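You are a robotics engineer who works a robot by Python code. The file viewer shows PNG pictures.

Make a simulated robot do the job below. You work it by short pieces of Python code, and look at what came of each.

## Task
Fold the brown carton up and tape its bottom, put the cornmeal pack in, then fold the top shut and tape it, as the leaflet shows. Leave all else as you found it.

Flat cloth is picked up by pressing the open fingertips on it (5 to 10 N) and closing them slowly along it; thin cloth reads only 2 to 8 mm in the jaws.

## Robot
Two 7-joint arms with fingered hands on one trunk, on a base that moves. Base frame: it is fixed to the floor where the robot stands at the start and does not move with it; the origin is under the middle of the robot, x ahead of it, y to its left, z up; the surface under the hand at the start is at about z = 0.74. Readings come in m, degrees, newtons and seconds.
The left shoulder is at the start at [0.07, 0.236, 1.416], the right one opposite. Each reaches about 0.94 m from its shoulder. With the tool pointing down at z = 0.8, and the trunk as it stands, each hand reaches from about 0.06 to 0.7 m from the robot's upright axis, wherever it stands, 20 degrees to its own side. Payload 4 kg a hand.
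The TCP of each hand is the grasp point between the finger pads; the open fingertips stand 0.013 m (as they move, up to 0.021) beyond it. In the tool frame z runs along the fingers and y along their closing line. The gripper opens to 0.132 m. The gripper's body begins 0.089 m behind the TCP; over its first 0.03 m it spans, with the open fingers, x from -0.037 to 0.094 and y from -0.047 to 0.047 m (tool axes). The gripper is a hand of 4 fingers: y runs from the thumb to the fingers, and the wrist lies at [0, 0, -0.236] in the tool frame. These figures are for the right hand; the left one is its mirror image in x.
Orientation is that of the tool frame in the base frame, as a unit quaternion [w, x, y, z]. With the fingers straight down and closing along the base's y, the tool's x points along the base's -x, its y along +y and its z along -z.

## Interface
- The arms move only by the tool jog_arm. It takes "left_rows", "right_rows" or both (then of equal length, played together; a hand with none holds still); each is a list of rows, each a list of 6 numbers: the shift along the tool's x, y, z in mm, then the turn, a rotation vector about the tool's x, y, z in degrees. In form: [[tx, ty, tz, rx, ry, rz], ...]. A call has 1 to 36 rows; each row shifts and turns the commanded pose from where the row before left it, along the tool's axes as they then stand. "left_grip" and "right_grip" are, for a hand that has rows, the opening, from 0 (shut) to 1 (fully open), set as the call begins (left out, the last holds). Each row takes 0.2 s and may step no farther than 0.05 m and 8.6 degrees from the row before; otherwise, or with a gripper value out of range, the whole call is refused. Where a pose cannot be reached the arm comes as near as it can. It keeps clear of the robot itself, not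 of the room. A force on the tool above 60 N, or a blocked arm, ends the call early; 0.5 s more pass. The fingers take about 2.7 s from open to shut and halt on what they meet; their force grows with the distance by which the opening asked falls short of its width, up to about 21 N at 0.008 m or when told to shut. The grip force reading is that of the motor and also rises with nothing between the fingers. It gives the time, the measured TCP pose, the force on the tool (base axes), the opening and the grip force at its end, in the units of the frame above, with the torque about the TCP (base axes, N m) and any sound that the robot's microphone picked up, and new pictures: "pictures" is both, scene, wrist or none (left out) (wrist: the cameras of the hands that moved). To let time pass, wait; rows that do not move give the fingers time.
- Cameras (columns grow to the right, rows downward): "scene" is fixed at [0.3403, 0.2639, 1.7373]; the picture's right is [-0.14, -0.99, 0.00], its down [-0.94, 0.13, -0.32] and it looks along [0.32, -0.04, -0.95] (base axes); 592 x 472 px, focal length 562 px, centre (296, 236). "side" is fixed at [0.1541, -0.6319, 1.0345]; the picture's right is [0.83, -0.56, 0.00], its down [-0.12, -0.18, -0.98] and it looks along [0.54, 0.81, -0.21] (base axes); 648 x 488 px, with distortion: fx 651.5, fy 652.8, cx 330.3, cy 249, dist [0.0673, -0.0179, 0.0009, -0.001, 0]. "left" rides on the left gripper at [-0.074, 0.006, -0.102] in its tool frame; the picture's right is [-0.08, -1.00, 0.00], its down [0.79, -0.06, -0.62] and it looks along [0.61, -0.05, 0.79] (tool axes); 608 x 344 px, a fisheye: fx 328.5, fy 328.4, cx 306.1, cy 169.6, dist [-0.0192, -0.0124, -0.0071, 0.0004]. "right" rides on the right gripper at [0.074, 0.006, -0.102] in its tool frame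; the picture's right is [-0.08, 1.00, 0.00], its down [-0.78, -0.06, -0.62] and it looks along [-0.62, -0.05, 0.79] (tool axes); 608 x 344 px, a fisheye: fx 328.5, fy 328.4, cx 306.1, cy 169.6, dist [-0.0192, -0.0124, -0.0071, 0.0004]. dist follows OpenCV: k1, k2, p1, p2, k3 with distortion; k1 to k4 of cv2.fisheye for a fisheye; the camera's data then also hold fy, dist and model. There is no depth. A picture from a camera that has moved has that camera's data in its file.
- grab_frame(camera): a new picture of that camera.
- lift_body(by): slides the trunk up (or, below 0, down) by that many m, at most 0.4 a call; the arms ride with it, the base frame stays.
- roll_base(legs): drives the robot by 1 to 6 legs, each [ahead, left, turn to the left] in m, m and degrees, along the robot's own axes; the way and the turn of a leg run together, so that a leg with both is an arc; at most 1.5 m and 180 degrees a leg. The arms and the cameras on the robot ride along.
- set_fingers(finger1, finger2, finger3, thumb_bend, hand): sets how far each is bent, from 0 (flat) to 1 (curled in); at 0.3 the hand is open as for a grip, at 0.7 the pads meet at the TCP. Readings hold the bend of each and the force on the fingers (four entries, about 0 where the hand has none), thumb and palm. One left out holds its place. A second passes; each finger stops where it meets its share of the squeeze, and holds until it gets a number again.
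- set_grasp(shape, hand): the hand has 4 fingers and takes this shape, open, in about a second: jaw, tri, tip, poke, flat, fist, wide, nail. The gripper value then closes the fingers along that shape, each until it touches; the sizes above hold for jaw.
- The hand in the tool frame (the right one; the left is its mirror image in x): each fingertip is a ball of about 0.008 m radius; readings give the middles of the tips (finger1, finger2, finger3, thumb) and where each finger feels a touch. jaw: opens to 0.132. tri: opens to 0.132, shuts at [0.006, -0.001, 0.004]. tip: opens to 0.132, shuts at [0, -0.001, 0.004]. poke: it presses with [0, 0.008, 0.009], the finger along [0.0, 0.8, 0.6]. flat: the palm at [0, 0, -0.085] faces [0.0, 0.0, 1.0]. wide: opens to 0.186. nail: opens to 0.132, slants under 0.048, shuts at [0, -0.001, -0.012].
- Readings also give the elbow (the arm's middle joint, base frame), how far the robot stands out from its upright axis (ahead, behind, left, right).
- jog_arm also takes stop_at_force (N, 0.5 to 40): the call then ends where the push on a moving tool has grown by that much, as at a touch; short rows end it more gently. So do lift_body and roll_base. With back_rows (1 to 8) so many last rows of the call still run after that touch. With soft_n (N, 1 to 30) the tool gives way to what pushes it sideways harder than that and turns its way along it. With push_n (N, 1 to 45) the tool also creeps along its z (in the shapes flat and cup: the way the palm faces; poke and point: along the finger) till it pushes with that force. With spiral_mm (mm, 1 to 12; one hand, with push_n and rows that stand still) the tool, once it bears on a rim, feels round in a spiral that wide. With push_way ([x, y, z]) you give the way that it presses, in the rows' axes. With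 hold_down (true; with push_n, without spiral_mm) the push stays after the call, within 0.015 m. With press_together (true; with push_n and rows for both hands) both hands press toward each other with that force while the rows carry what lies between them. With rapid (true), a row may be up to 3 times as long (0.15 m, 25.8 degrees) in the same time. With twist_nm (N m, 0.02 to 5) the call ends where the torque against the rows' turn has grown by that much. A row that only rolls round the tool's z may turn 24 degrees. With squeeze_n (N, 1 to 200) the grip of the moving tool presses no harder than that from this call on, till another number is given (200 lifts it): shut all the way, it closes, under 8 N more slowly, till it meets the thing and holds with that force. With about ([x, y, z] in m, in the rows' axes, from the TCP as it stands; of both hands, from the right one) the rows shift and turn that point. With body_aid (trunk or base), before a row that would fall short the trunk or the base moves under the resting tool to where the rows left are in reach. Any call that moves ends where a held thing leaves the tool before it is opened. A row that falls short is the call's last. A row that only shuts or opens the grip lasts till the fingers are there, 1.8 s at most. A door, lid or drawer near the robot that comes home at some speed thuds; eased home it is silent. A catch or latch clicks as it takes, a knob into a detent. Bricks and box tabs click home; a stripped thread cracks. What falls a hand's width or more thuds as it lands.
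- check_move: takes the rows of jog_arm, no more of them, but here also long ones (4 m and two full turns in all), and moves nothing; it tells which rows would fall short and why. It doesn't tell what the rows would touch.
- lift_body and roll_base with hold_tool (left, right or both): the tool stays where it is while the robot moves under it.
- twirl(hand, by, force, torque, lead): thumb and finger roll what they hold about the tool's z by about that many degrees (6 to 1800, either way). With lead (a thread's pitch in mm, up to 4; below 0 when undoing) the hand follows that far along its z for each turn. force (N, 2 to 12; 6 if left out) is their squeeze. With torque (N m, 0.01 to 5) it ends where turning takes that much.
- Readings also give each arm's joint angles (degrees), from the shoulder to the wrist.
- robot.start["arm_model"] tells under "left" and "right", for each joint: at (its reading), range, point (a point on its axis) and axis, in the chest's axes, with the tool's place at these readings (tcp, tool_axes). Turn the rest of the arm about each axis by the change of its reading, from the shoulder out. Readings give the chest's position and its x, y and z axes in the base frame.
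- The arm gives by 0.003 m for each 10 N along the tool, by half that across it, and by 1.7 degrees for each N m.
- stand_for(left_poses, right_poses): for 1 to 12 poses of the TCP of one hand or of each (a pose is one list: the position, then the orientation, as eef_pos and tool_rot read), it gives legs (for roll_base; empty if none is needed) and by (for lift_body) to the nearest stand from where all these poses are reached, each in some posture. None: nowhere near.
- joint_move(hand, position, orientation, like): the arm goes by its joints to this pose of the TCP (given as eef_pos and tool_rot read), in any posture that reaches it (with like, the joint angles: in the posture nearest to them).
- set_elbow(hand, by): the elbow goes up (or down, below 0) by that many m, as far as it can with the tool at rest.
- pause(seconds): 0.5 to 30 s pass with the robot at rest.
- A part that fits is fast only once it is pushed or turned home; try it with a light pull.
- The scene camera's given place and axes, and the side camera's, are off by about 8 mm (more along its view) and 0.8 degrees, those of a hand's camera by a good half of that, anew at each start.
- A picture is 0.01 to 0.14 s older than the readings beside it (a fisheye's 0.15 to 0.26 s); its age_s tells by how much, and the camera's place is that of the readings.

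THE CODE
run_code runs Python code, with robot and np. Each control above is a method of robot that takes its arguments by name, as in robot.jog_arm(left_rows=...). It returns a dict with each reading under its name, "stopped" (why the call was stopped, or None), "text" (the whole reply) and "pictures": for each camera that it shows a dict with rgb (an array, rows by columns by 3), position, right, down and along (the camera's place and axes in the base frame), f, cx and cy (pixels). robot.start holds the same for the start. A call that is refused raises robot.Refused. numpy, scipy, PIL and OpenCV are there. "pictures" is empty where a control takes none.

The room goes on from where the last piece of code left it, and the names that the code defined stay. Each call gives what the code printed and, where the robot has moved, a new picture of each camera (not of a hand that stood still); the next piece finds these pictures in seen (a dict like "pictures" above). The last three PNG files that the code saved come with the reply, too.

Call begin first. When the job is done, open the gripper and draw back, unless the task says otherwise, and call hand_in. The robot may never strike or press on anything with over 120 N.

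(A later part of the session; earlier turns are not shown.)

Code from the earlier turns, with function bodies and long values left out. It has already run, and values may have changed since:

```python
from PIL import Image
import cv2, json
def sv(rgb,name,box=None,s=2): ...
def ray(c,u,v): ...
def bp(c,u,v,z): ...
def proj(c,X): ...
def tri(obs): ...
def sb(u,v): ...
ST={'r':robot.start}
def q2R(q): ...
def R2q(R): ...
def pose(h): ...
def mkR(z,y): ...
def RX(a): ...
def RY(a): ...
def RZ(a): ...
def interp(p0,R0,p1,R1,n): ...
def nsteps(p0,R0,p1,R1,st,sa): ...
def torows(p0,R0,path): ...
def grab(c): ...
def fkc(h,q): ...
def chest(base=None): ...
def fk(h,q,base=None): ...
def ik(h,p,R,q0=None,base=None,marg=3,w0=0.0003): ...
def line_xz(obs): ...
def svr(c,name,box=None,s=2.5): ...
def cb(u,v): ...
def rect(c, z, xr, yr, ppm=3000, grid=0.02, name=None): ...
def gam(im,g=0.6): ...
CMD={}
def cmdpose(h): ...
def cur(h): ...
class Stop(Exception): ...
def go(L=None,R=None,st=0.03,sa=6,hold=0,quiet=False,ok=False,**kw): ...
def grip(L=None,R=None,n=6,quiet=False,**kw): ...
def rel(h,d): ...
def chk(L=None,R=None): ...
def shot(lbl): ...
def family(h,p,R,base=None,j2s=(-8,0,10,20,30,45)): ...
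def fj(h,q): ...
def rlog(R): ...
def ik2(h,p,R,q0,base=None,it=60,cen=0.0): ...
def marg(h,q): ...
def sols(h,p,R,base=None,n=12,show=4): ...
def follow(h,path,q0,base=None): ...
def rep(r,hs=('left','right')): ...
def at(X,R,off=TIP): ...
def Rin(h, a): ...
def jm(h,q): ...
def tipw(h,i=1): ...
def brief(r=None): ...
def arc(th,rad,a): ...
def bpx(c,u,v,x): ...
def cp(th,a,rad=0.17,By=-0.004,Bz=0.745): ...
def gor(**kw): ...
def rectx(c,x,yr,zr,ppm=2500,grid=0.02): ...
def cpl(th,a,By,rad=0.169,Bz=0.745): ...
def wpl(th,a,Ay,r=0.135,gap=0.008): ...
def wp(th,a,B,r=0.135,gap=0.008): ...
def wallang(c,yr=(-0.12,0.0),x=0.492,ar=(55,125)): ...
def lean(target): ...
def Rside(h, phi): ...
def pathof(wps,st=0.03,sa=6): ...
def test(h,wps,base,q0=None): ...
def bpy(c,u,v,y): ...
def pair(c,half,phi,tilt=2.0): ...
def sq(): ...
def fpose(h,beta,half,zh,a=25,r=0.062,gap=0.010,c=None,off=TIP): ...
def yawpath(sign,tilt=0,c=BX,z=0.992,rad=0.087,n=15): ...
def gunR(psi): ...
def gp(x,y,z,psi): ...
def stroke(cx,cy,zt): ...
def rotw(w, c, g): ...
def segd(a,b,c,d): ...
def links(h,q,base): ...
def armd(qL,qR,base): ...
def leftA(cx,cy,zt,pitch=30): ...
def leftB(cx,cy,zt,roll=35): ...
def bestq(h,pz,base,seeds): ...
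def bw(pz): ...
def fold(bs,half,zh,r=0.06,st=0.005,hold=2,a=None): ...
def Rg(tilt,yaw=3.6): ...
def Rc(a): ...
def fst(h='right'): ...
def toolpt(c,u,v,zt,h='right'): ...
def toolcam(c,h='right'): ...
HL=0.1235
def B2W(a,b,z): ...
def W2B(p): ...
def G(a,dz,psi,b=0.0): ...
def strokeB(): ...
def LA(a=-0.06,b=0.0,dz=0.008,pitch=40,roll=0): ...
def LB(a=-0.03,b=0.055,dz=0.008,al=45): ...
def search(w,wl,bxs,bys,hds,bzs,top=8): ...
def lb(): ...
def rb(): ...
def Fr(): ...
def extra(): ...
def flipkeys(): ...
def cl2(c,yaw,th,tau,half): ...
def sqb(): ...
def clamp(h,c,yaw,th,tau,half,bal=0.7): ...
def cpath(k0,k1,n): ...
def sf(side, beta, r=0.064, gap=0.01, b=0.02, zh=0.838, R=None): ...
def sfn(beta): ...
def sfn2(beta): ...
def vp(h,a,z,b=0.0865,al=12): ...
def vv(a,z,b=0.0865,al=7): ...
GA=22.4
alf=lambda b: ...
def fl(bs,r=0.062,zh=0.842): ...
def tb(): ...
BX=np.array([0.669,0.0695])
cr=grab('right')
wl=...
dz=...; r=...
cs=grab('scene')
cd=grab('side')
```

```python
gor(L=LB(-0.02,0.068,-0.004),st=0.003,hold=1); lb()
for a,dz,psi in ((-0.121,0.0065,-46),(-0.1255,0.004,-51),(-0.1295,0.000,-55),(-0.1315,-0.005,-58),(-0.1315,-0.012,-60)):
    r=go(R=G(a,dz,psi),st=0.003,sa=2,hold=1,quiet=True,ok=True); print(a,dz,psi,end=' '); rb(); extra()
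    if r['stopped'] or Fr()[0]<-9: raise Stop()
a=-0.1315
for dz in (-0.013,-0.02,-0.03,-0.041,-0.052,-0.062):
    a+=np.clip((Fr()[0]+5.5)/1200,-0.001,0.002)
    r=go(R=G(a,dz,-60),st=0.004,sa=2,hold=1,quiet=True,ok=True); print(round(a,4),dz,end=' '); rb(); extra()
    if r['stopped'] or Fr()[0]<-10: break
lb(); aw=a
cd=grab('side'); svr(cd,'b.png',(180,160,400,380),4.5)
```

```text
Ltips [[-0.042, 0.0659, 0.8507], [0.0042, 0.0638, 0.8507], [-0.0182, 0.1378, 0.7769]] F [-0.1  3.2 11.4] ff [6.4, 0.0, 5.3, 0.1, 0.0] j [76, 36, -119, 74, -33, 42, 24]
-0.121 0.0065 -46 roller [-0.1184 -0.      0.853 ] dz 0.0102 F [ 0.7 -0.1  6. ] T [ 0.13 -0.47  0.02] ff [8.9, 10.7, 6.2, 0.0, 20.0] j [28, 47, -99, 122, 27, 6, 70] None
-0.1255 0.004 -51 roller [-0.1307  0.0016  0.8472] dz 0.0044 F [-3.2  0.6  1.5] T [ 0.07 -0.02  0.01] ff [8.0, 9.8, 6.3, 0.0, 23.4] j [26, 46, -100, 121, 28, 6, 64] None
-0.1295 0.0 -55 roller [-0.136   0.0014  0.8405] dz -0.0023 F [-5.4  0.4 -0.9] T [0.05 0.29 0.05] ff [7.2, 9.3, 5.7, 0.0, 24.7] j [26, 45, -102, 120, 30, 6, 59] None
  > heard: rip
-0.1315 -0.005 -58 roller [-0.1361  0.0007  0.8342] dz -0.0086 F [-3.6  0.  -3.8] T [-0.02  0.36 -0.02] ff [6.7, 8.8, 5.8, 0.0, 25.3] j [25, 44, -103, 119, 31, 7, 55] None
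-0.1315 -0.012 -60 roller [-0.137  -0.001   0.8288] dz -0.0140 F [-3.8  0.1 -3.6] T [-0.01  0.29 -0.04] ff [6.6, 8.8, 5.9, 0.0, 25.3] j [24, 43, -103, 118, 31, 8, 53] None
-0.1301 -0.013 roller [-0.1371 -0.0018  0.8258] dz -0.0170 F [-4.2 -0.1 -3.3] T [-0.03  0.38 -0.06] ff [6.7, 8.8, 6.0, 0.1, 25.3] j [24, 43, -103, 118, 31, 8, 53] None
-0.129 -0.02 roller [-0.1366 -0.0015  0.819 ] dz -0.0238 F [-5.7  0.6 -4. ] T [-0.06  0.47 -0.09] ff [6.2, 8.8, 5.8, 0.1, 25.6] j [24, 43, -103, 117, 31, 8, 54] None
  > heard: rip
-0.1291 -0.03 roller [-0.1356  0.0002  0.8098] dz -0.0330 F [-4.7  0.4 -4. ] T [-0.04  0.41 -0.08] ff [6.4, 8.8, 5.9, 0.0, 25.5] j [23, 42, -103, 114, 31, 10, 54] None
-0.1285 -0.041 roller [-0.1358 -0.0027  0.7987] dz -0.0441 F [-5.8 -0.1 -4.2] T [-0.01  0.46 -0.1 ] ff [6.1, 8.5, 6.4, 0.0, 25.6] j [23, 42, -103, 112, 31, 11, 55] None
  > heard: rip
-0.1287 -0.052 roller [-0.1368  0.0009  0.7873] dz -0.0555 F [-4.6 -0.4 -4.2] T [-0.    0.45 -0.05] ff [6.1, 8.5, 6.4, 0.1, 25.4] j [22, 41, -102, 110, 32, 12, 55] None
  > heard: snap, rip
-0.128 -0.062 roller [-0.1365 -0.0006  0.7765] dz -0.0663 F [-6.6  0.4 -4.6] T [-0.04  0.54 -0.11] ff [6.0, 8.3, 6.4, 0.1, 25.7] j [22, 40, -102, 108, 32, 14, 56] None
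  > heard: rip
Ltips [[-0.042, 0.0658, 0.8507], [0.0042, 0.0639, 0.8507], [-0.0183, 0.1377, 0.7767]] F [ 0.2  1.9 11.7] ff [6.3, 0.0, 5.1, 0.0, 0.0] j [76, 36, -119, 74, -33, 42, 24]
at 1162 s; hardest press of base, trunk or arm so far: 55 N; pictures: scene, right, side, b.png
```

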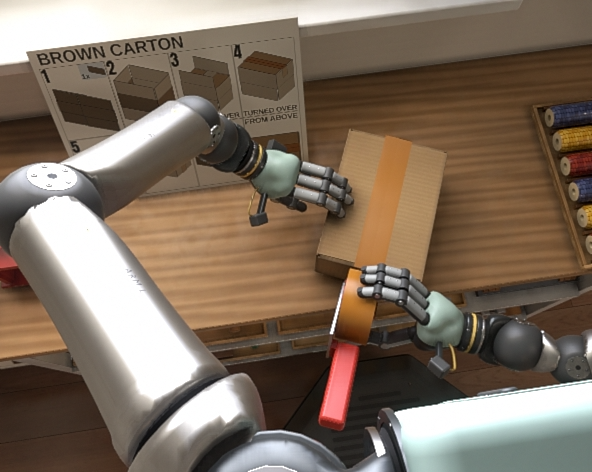

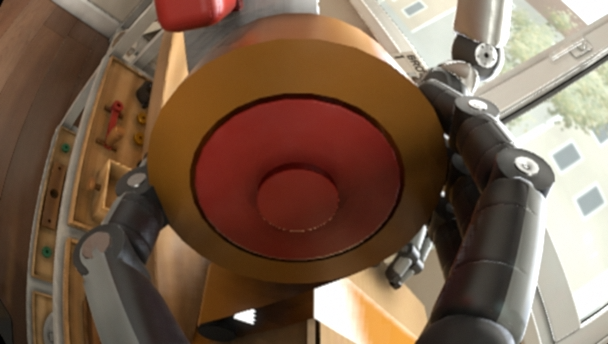

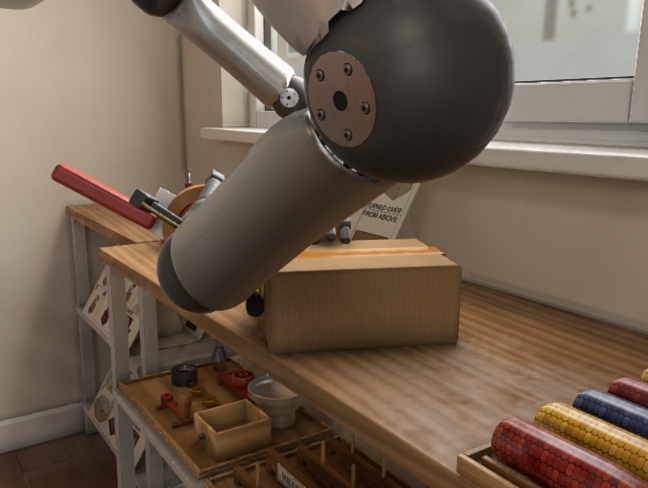

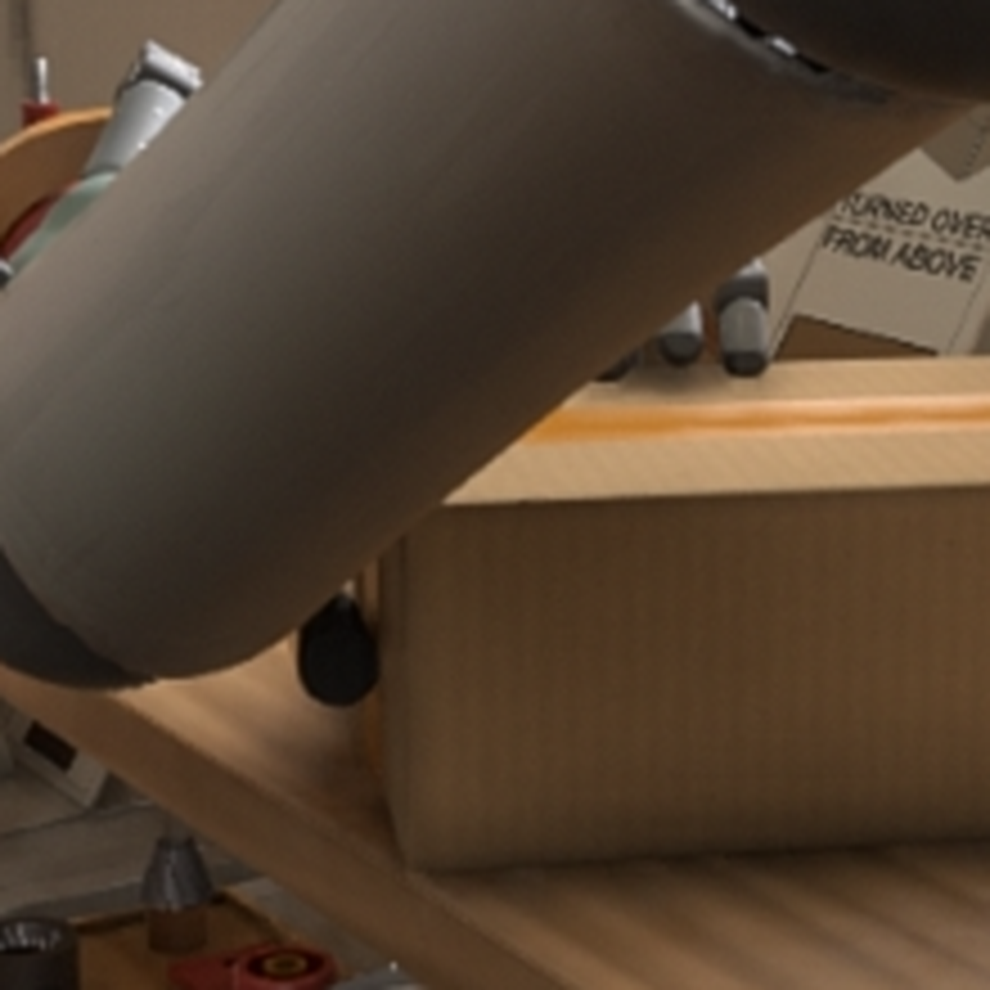

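```python
cr=grab('right'); svr(cr,'a.png',(160,250,400,344),5)
im=Image.open('a.png'); arr=np.array(im).astype(float)/255; Image.fromarray((arr**0.55*255).astype(np.uint8)).save('a.png')
cs=grab('scene'); svr(cs,'b.png',(300,220,440,330),7)
print(ST['r']['text'][-900:])
```

```text
right_grip_width: 0.093
right_grip_force: 20.7
right_shape: jaw
right_bend: [0.43, 0.41, 0.44, 0.41]
right_finger forces: [6.0, 8.3, 6.4, 0.1, 25.7, 0.0]
right_fingertips: [[0.0228, 0.0517, 0.005], [0.0004, 0.0566, 0.0046], [-0.0232, 0.0516, 0.0049], [-0.0003, -0.0609, 0.0031]]
right_touch: [[0.0208, 0.0476, 0.0051], [0.0007, 0.0504, 0.0053], [-0.0209, 0.0466, 0.0053], [0.0002, -0.054, 0.003]]
right_joint angles: [21.6, 40.1, -102.3, 108.1, 31.7, 13.9, 55.8]
right_elbow: [0.3699, -0.3874, 1.0479]
right joints allow a turn about the tool's z of: [130.0, -240.0]
trunk travel left (down, up): [-0.797, 0.143]
robot x, y, heading: [0.2023, 0.0463, -0.0]
stands out: [0.618, 0.288, 0.504, 0.507]
chest position: [0.2042, 0.0496, 1.3182]
chest axes: [[1.0, 0.0025, -0.0015], [-0.0025, 1.0, -0.0007], [0.0015, 0.0007, 1.0]]
heard: rip
hardest press of base, trunk or arm so far: 55 N
stops so far: 1
at 1162 s; hardest press of base, trunk or arm so far: 55 N; pictures: a.png, b.png
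```

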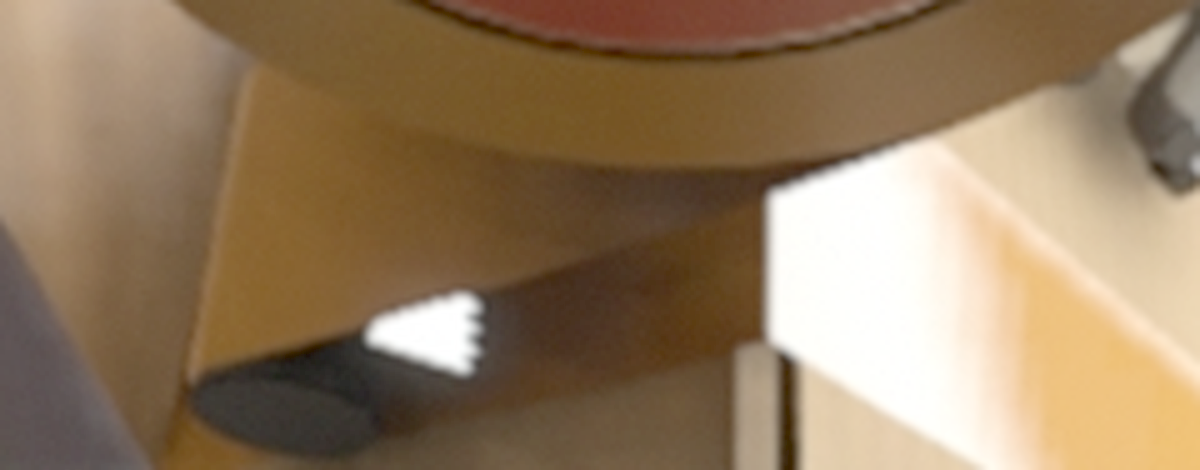

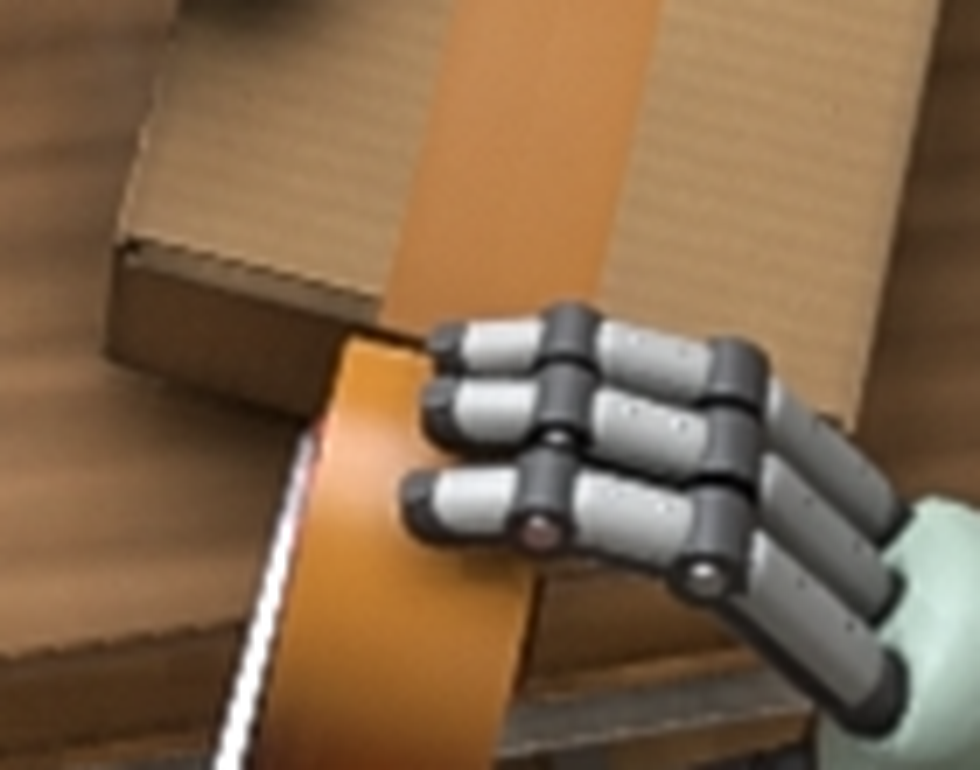

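```python
for psi in (-54,-48,-44,-41,-39,-37,-35):
    t=np.radians(-psi); off=max(0.012,0.025*np.cos(t)-0.011*np.sin(t))
    r=go(R=G(-0.130+0.012-off,-0.061,psi),st=0.004,sa=2,hold=1,quiet=True,ok=True); print(psi,end=' '); rb(); extra()
    if r['stopped'] or Fr()[0]<-9 or 'snap' in r['text']: break
p,R=cur('right')
gor(R=(p+RZ(-GA)@np.array([-0.018,0,0.002]),R),st=0.004,hold=1); rb(); extra()
cr=grab('right'); svr(cr,'a.png',(160,250,400,344),5)
im=Image.open('a.png'); arr=np.array(im).astype(float)/255; Image.fromarray((arr**0.55*255).astype(np.uint8)).save('a.png')
```

```text
-54 roller [-0.1363 -0.0014  0.7783] dz -0.0645 F [-3.1 -0.3 -4.4] T [-0.05  0.4  -0.07] ff [5.9, 8.4, 6.6, 0.0, 25.3] j [23, 41, -102, 109, 32, 14, 62] None
-48 roller [-0.1364 -0.0014  0.7806] dz -0.0622 F [-5.3 -0.5 -4.4] T [ 0.02  0.53 -0.09] ff [5.6, 8.3, 6.6, 0.1, 25.7] j [23, 42, -100, 110, 30, 14, 70] None
-44 roller [-0.1365 -0.0001  0.7789] dz -0.0639 F [-4.7 -0.5 -4. ] T [-0.06  0.49 -0.04] ff [5.6, 8.2, 6.6, 0.0, 25.7] j [23, 42, -99, 109, 29, 14, 74] None
-41 roller [-0.1372 -0.0014  0.7786] dz -0.0642 F [-5.   0.6 -3.1] T [ 0.01  0.48 -0.09] ff [5.6, 8.4, 6.4, 0.1, 25.7] j [23, 43, -98, 110, 28, 14, 77] None
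  > heard: snap
roller [-0.1493  0.0012  0.7836] dz -0.0592 F [-0.2  0.  -4.4] T [-0.01 -0.07 -0.02] ff [6.2, 9.2, 7.1, 0.0, 23.9] j [22, 42, -99, 111, 29, 13, 74] None
at 1168 s; hardest press of base, trunk or arm so far: 55 N; pictures: scene, right, side, a.png
```

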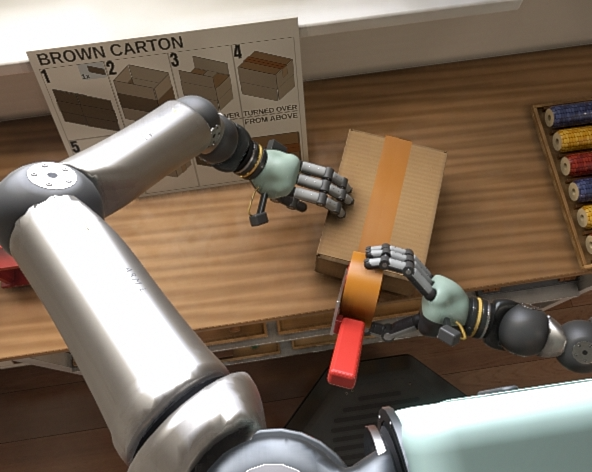

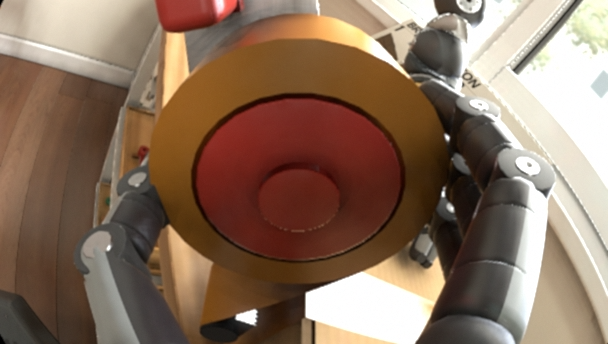

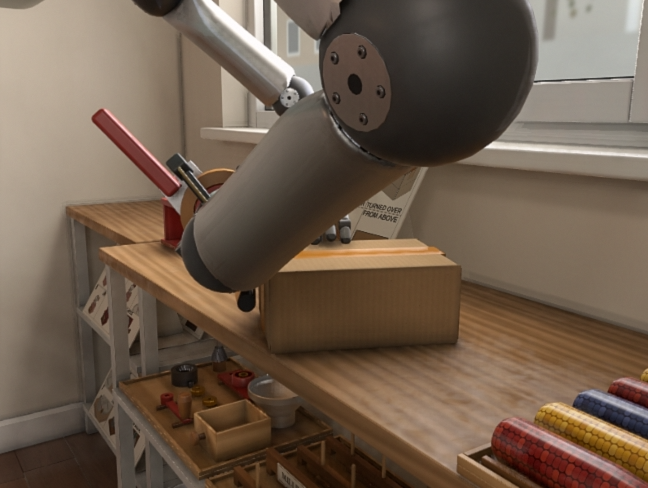

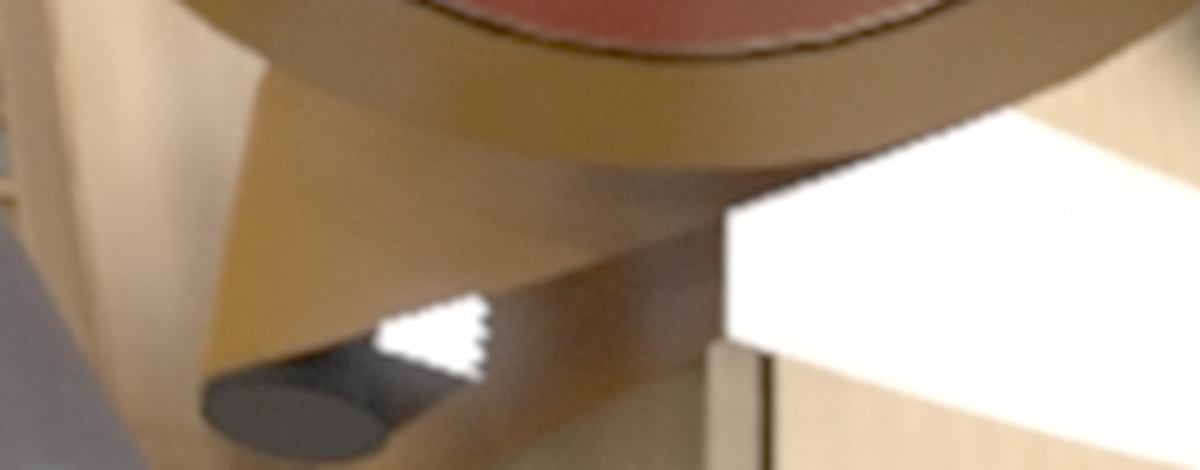

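```python
gor(R=[G(-0.168,-0.04,-38),G(-0.17,0.04,-30),G(-0.12,0.08,-15,-0.18)],st=0.015,sa=4,hold=1); rb(); extra()
gor(L=[LB(-0.02,0.068,0.025),LB(-0.04,0.13,0.06),LA(-0.09,0.13,0.07),LA(-0.11,0.07,0.06,50)],st=0.015,sa=5,hold=1); lb(); extra()
cl=grab('left'); im=cl['rgb'].astype(float)/255; Image.fromarray((im**0.7*255).astype(np.uint8)).resize((1520,860),Image.LANCZOS).save('a.png')
cs=grab('scene'); cd=grab('side')
svr(cs,'b.png',(290,100,480,320),4.5); svr(cd,'c.png',(220,200,500,380),4)
```

```text
roller [-0.1185 -0.1805  0.9207] dz 0.0779 F [-0.9  0.3 -3.9] T [-0.01 -0.05  0.02] ff [6.3, 9.7, 7.5, 0.0, 23.3] j [26, 85, -93, 134, 24, 29, 112] None
(held-thing stop)
Ltips [[-0.112, 0.0465, 0.9009], [-0.1088, 0.092, 0.9019], [-0.1738, 0.0695, 0.829]] F [-0.7  0.   0.4] ff [0.1, 0.1, 0.1, 0.0, 0.0] j [37, 57, -120, 135, 63, -44, 28]
at 1181 s; hardest press of base, trunk or arm so far: 55 N; pictures: scene, right, left, side, a.png, b.png, c.png
```

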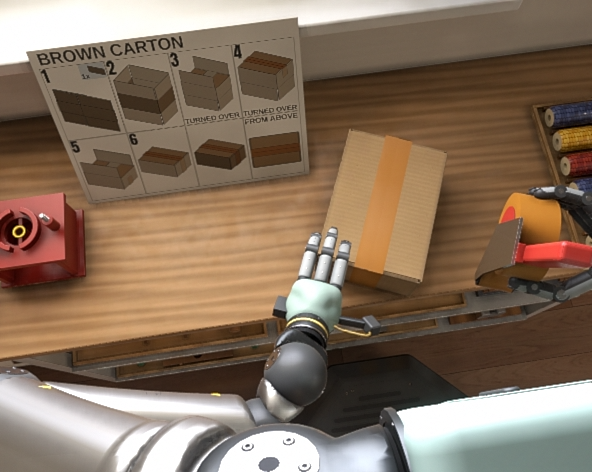

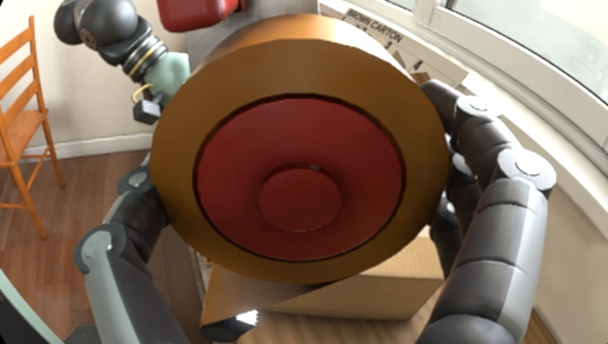

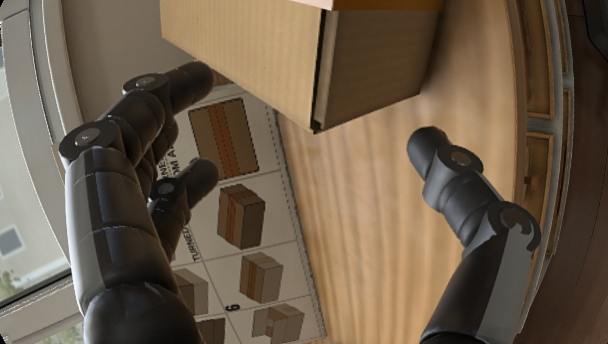

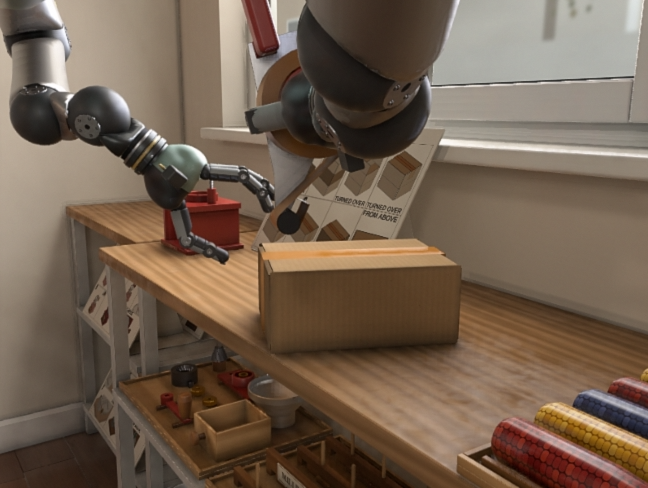

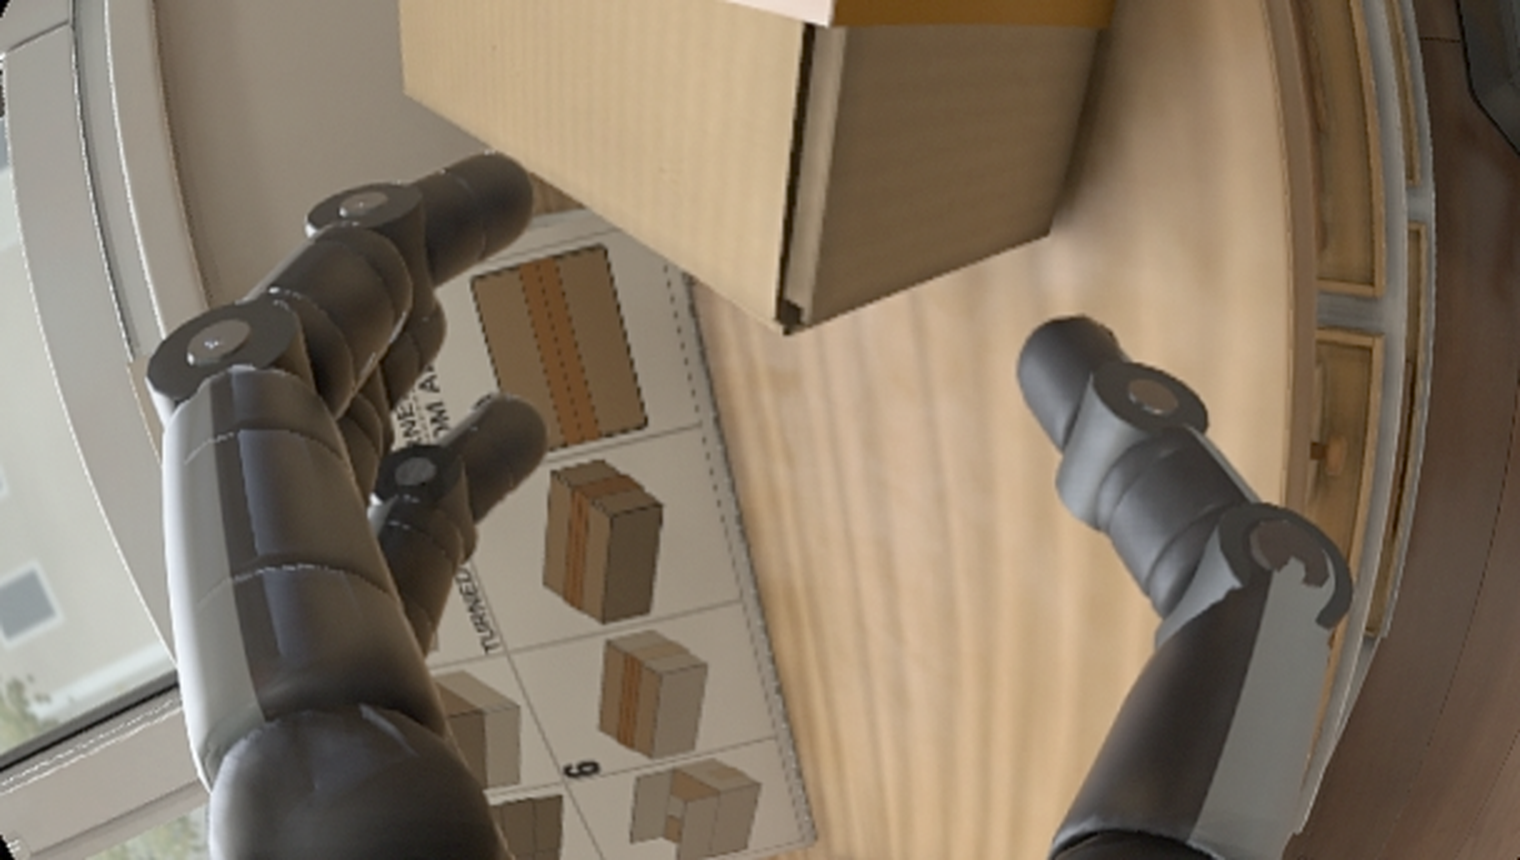

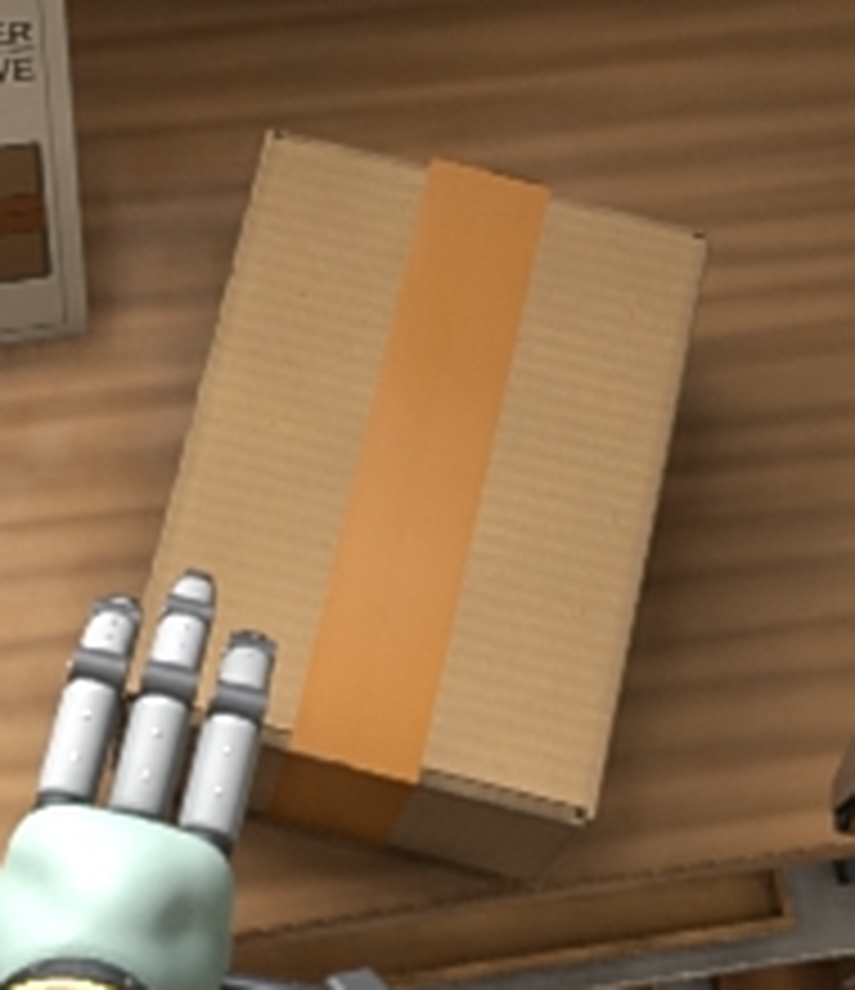

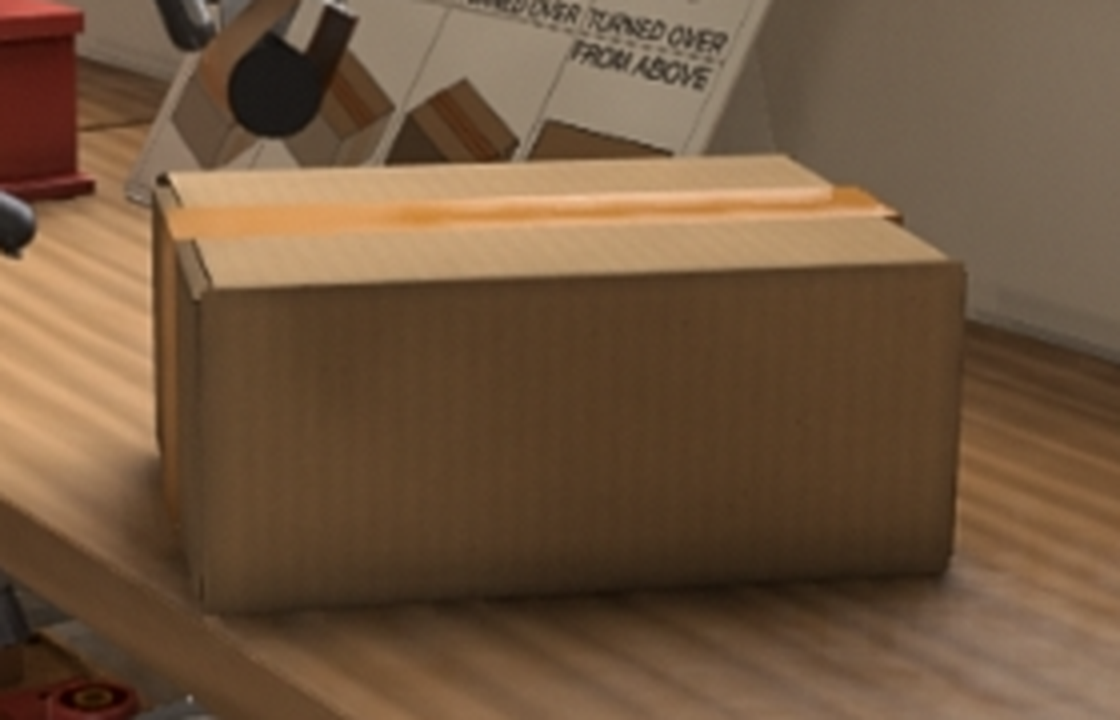

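```python
w=[LA(-0.10,0.04,0.04,48),LA(-0.095,-0.005,0.03,46)]
test('left',[cur('left')]+w,None); chk(L=w)
gor(L=w,st=0.012,sa=5,hold=2); lb()
cl=grab('left'); im=cl['rgb'].astype(float)/255; Image.fromarray((im**0.7*255).astype(np.uint8)).resize((1520,860),Image.LANCZOS).save('a.png')
def rectwall(c,a,name,ppm=5000,flip=1):
    bs=flip*np.linspace(0.10,-0.10,int(0.2*ppm)); zs=np.linspace(0.86,0.73,int(0.13*ppm))
    B,Z=np.meshgrid(bs,zs); P=(np.r_[BX,0]+(RZ(-GA)@np.stack([np.full(B.size,a),B.ravel(),Z.ravel()])).T)
    uv=proj(c,P).astype(np.float32)
    im=cv2.remap(c['rgb'],uv[:,0].reshape(B.shape),uv[:,1].reshape(B.shape),cv2.INTER_CUBIC).astype(float)/255
    im=(np.clip(im*1.3,0,1)**0.7*255).astype(np.uint8).copy()
    for z in np.arange(0.74,0.851,0.02):
        v=int((0.86-z)*ppm); cv2.line(im,(0,v),(30,v),(0,255,255),1); cv2.putText(im,'%.2f'%z,(32,v+4),0,0.5,(255,255,255),1)
    Image.fromarray(im).save(name)
rectwall(cl,-0.125,'b.png')
```

```text
left err 0.0000 min [  12.   43. -113.  130.   56.  -51.   12.] max [ 32.  59. -94. 135.  61. -44.  29.] marg 6
every row is in reach
Ltips [[-0.0955, -0.0292, 0.8712], [-0.0922, 0.0163, 0.8718], [-0.1622, -0.0064, 0.8038]] F [ 0.6  0.7 -0.9] ff [0.1, 0.0, 0.0, 0.0, 0.0] j [28, 41, -112, 129, 72, -54, 16]
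at 1184 s; hardest press of base, trunk or arm so far: 55 N; pictures: scene, left, side, a.png, b.png
```

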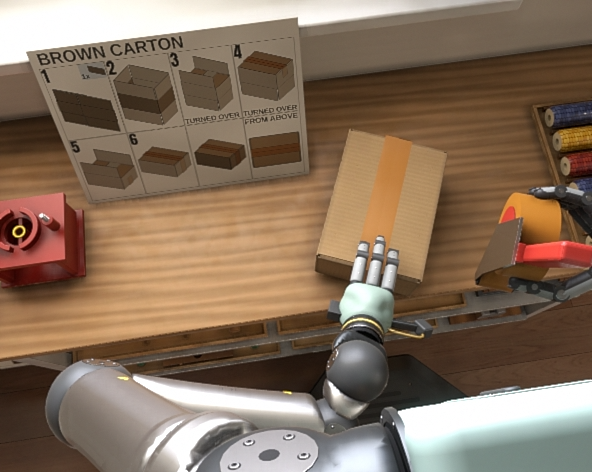

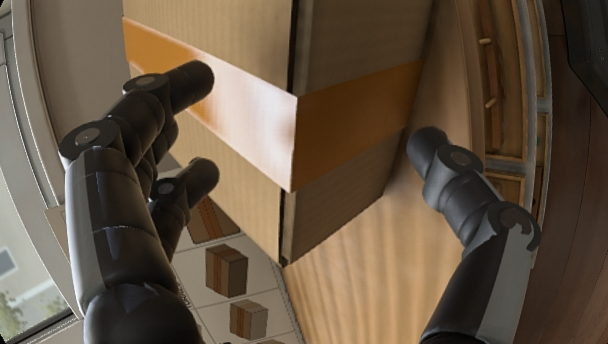

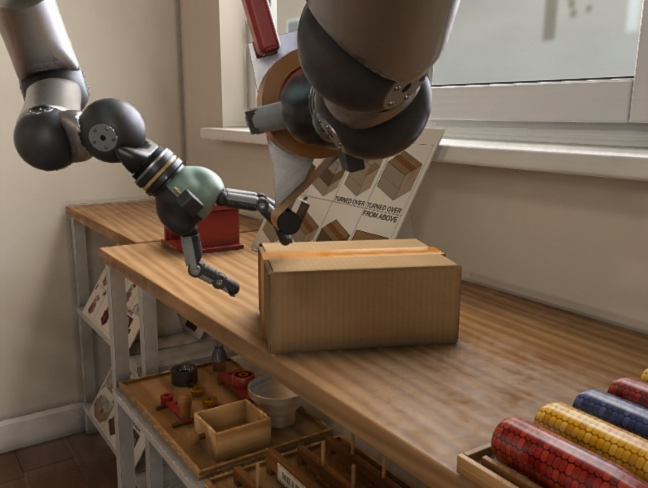

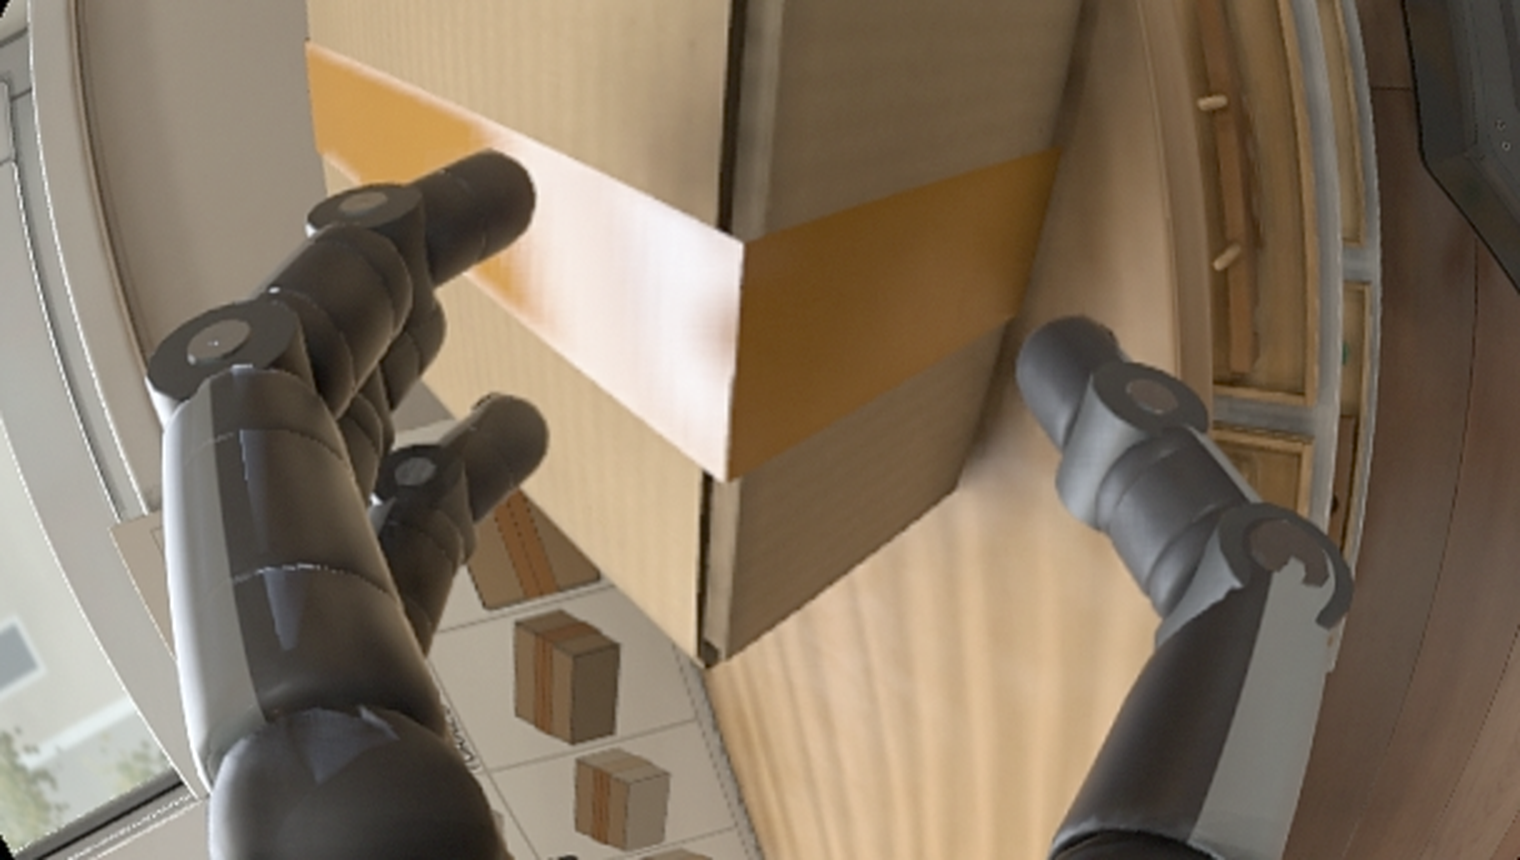

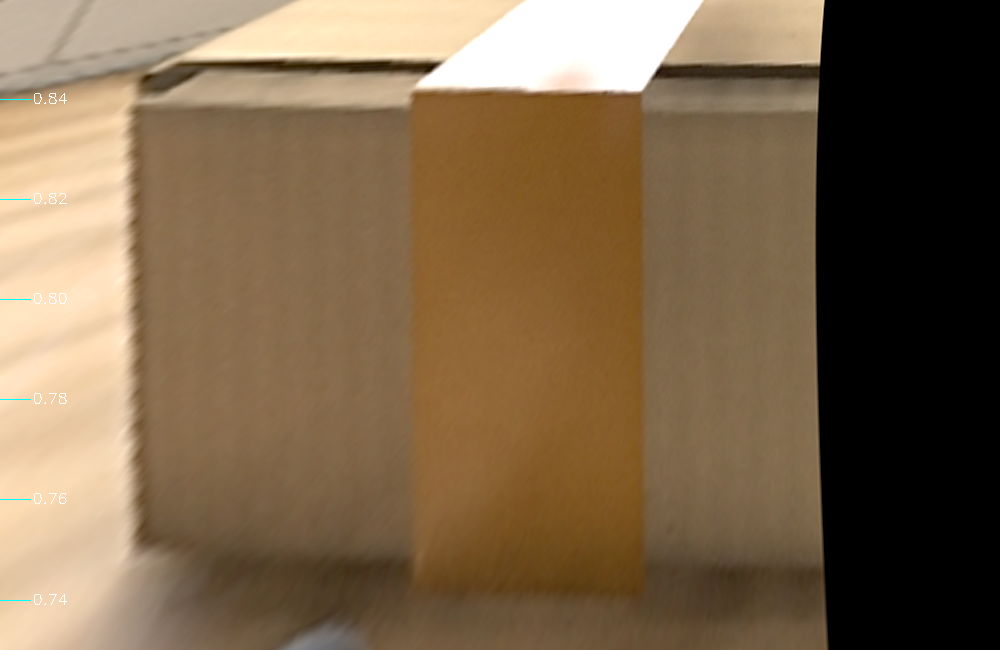

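```python
w=[LA(-0.09,0.03,0.045,44),LA(-0.07,0.14,0.06,40),([0.60,0.36,0.97],Rg(25,-50))]
test('left',[cur('left')]+w,None)
gor(L=w,st=0.02,sa=5,hold=1); rep(ST['r'],['left'])
cs=grab('scene'); rect(cs,0.758,(0.70,1.02),(-0.36,0.14),2200,0.02,'a.png')
GP=np.array([0.896,-0.147,0.775])
wr=[([0.62,-0.20,1.0],RZ(-GA)@gunR(-15)),([0.70,-0.26,0.93],Rg(0,90)),([0.80,-0.31,0.90],Rg(3,53)),([0.86,-0.29,0.88],Rg(3,12)),([0.89,-0.20,0.86],Rg(3,9)),(GP+[0,0,0.06],Rg(3,8.5)),(GP,Rg(3,8.5))]
wh=[([0.857,-0.062,0.85],Rg(8,9)),([0.857,-0.062,0.764],Rg(8,9)),([0.889,-0.127,0.764],Rg(8,4.3)),([0.905,-0.247,0.764],Rg(8,4.3)),([0.88,-0.247,0.9],Rg(8,4.3))]
for bz in (1.318,1.27,1.227):
    base=(0.2024,0.046,0,bz); Q=test('right',[(cur('right')[0],cur('right')[1])]+wr+wh,base); print(bz,Q[-12].round(0))
```

```text
left err 0.0000 min [  21.   43. -105.  129.  -54.  -56.   15.] max [ 49.  91. -64. 136.  67.  -5.  84.] marg 5
L p [0.6017 0.3606 0.9683] z [ 0.27 -0.33 -0.91] y [ 0.58 -0.69  0.42] F [0.1, -0.6, -0.3] T [0.01, 0.03, 0.04] w 0.0832 ff [0.0, 0.0, 0.0, 0.0, 0.0, 0.1] j [72, 91, -87, 133, -54, -5, 78]
right err 0.0020 min [  23.   -3. -144.   16.  -73.  -10.   50.] max [ 95.  85. -71. 134.  26.  53. 133.] marg 0
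1.318 [ 68.   6. -94.  28. -60.  -7. 105.]
right err 0.0002 min [  27.    2. -124.   23.  -76.   -9.   52.] max [104.  91. -64. 141.  25.  53. 136.] marg 0
1.27 [ 73.  12. -95.  42. -65.  -8. 113.]
right err 0.0222 min [   8.    8. -118.   31.  -79.   -6.   54.] max [112.  97. -44. 141.  26.  53. 140.] marg 0
1.227 [ 78.  15. -99.  50. -67.  -5. 120.]
at 1188 s; hardest press of base, trunk or arm so far: 55 N; pictures: scene, left, side, a.png
```

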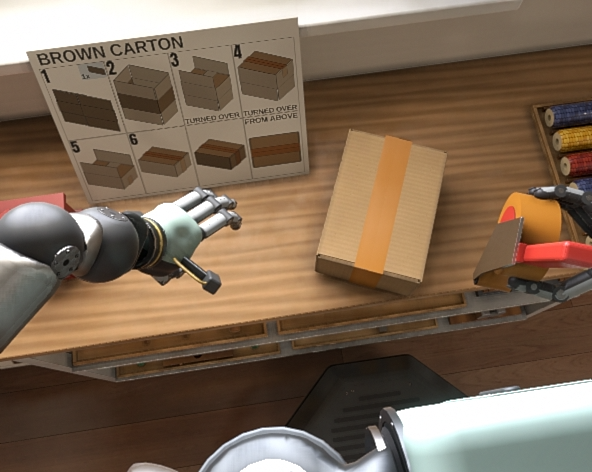

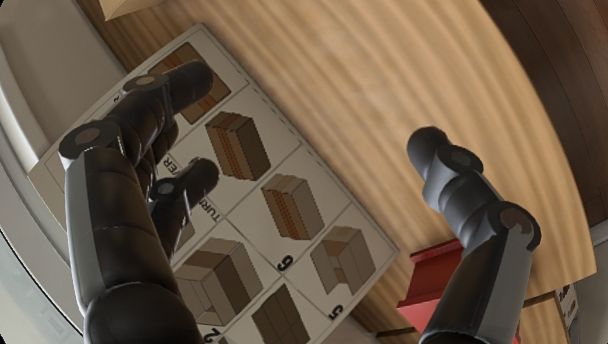

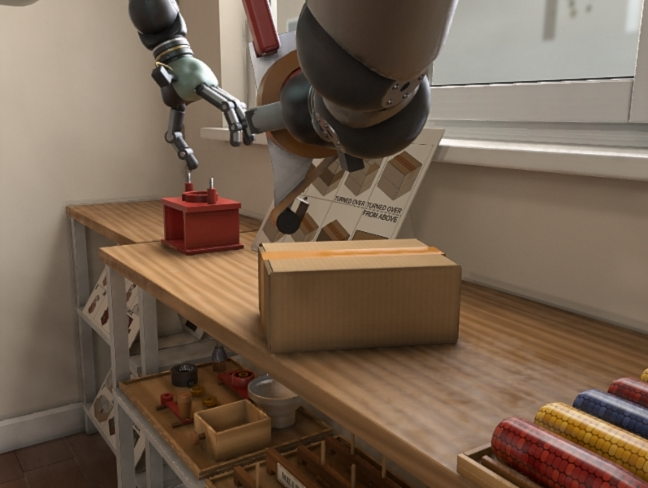

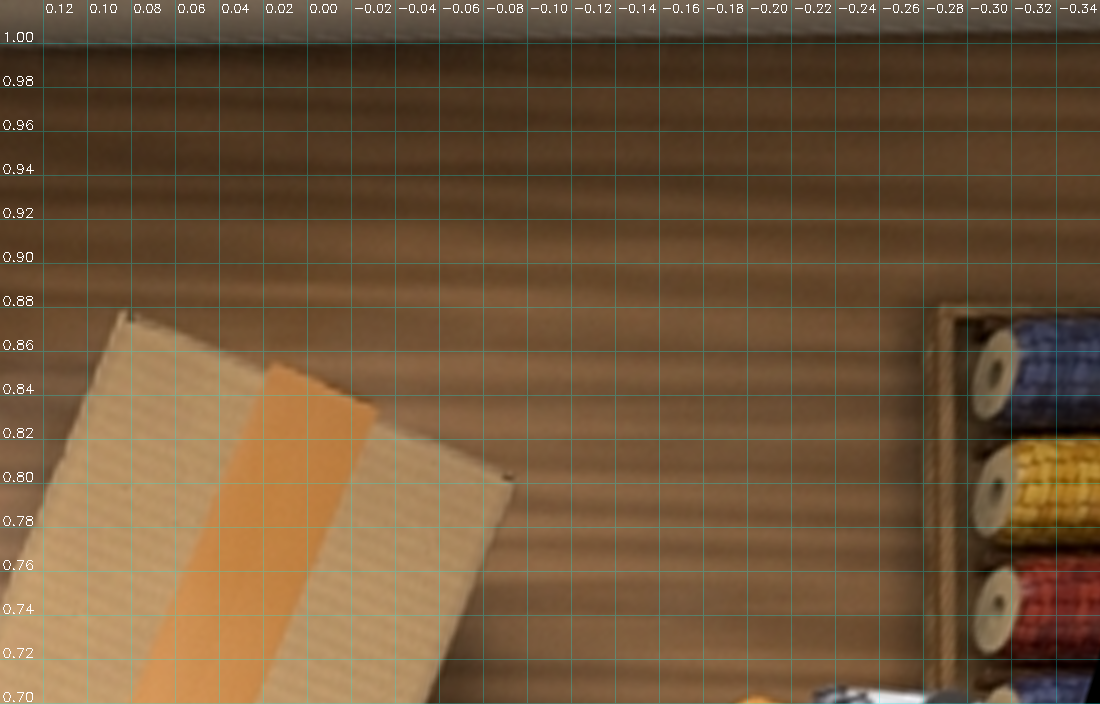

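```python
w=[([0.62,-0.20,1.04],RZ(-GA)@gunR(-15)),([0.72,-0.27,1.0],Rg(0,90)),([0.78,-0.30,1.0],Rg(3,60))]
test('right',[cur('right')]+w,None)
gor(R=w,st=0.02,sa=5,hold=1); rep(ST['r'],['right'])
r=robot.lift_body(by=-0.09); CMD.clear(); rep(r); print(r['chest position'])
w=[([0.84,-0.31,0.90],Rg(3,30)),([0.87,-0.29,0.875],Rg(3,12)),([0.892,-0.26,0.855],Rg(3,9)),(GP+[0,0,0.065],Rg(3,8.5))]
test('right',[cur('right')]+w+[(GP,Rg(3,8.5))],None); chk(R=w+[(GP,Rg(3,8.5))])
gor(R=w[:3],st=0.015,sa=5,hold=1); rep(ST['r'],['right'])
cd=grab('side'); svr(cd,'b.png',(330,100,648,400),3.3)
```

```text
right err 0.0000 min [  25.   49. -117.   86.  -76.    8.   49.] max [107.  88. -64. 133.  26.  54. 135.] marg 5
R p [ 0.7802 -0.3001  0.9998] z [ 0.02  0.04 -1.  ] y [0.5  0.87 0.05] F [0.1, -0.3, -4.1] T [-0.03, -0.03, 0.02] w 0.0938 ff [6.7, 9.2, 7.6, 0.0, 22.0, 0.1] j [105, 50, -115, 87, -75, 12, 67]
L p [0.6021 0.3615 0.879 ] z [ 0.27 -0.33 -0.91] y [ 0.58 -0.69  0.42] F [-0.1, 0.2, -1.0] T [0.01, 0.02, 0.03] w 0.0832 ff [0.1, 0.1, 0.0, 0.0, 0.1, 0.1] j [77, 91, -92, 133, -54, -5, 78]
R p [ 0.7783 -0.2984  0.9124] z [ 0.02  0.04 -1.  ] y [0.5  0.87 0.05] F [0.0, -0.2, -3.4] T [0.04, -0.07, -0.02] w 0.0938 ff [6.7, 9.2, 7.5, 0.0, 22.0, 0.0] j [106, 50, -116, 88, -74, 12, 68]
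[0.2049, 0.0493, 1.2299]
right err 0.0000 min [  82.    9. -116.   33.  -74.   12.   67.] max [ 105.   48. -109.   86.  -68.   15.  114.] marg 7
every row is in reach
R p [ 0.8914 -0.2629  0.8571] z [ 0.05  0.   -1.  ] y [0.99 0.16 0.05] F [0.5, 0.8, -4.2] T [-0.04, -0.02, -0.02] w 0.0938 ff [6.6, 9.0, 7.5, 0.1, 21.9, 0.1] j [92, 27, -110, 49, -73, 12, 105]
at 1202 s; hardest press of base, trunk or arm so far: 55 N; pictures: scene, right, left, side, b.png
```

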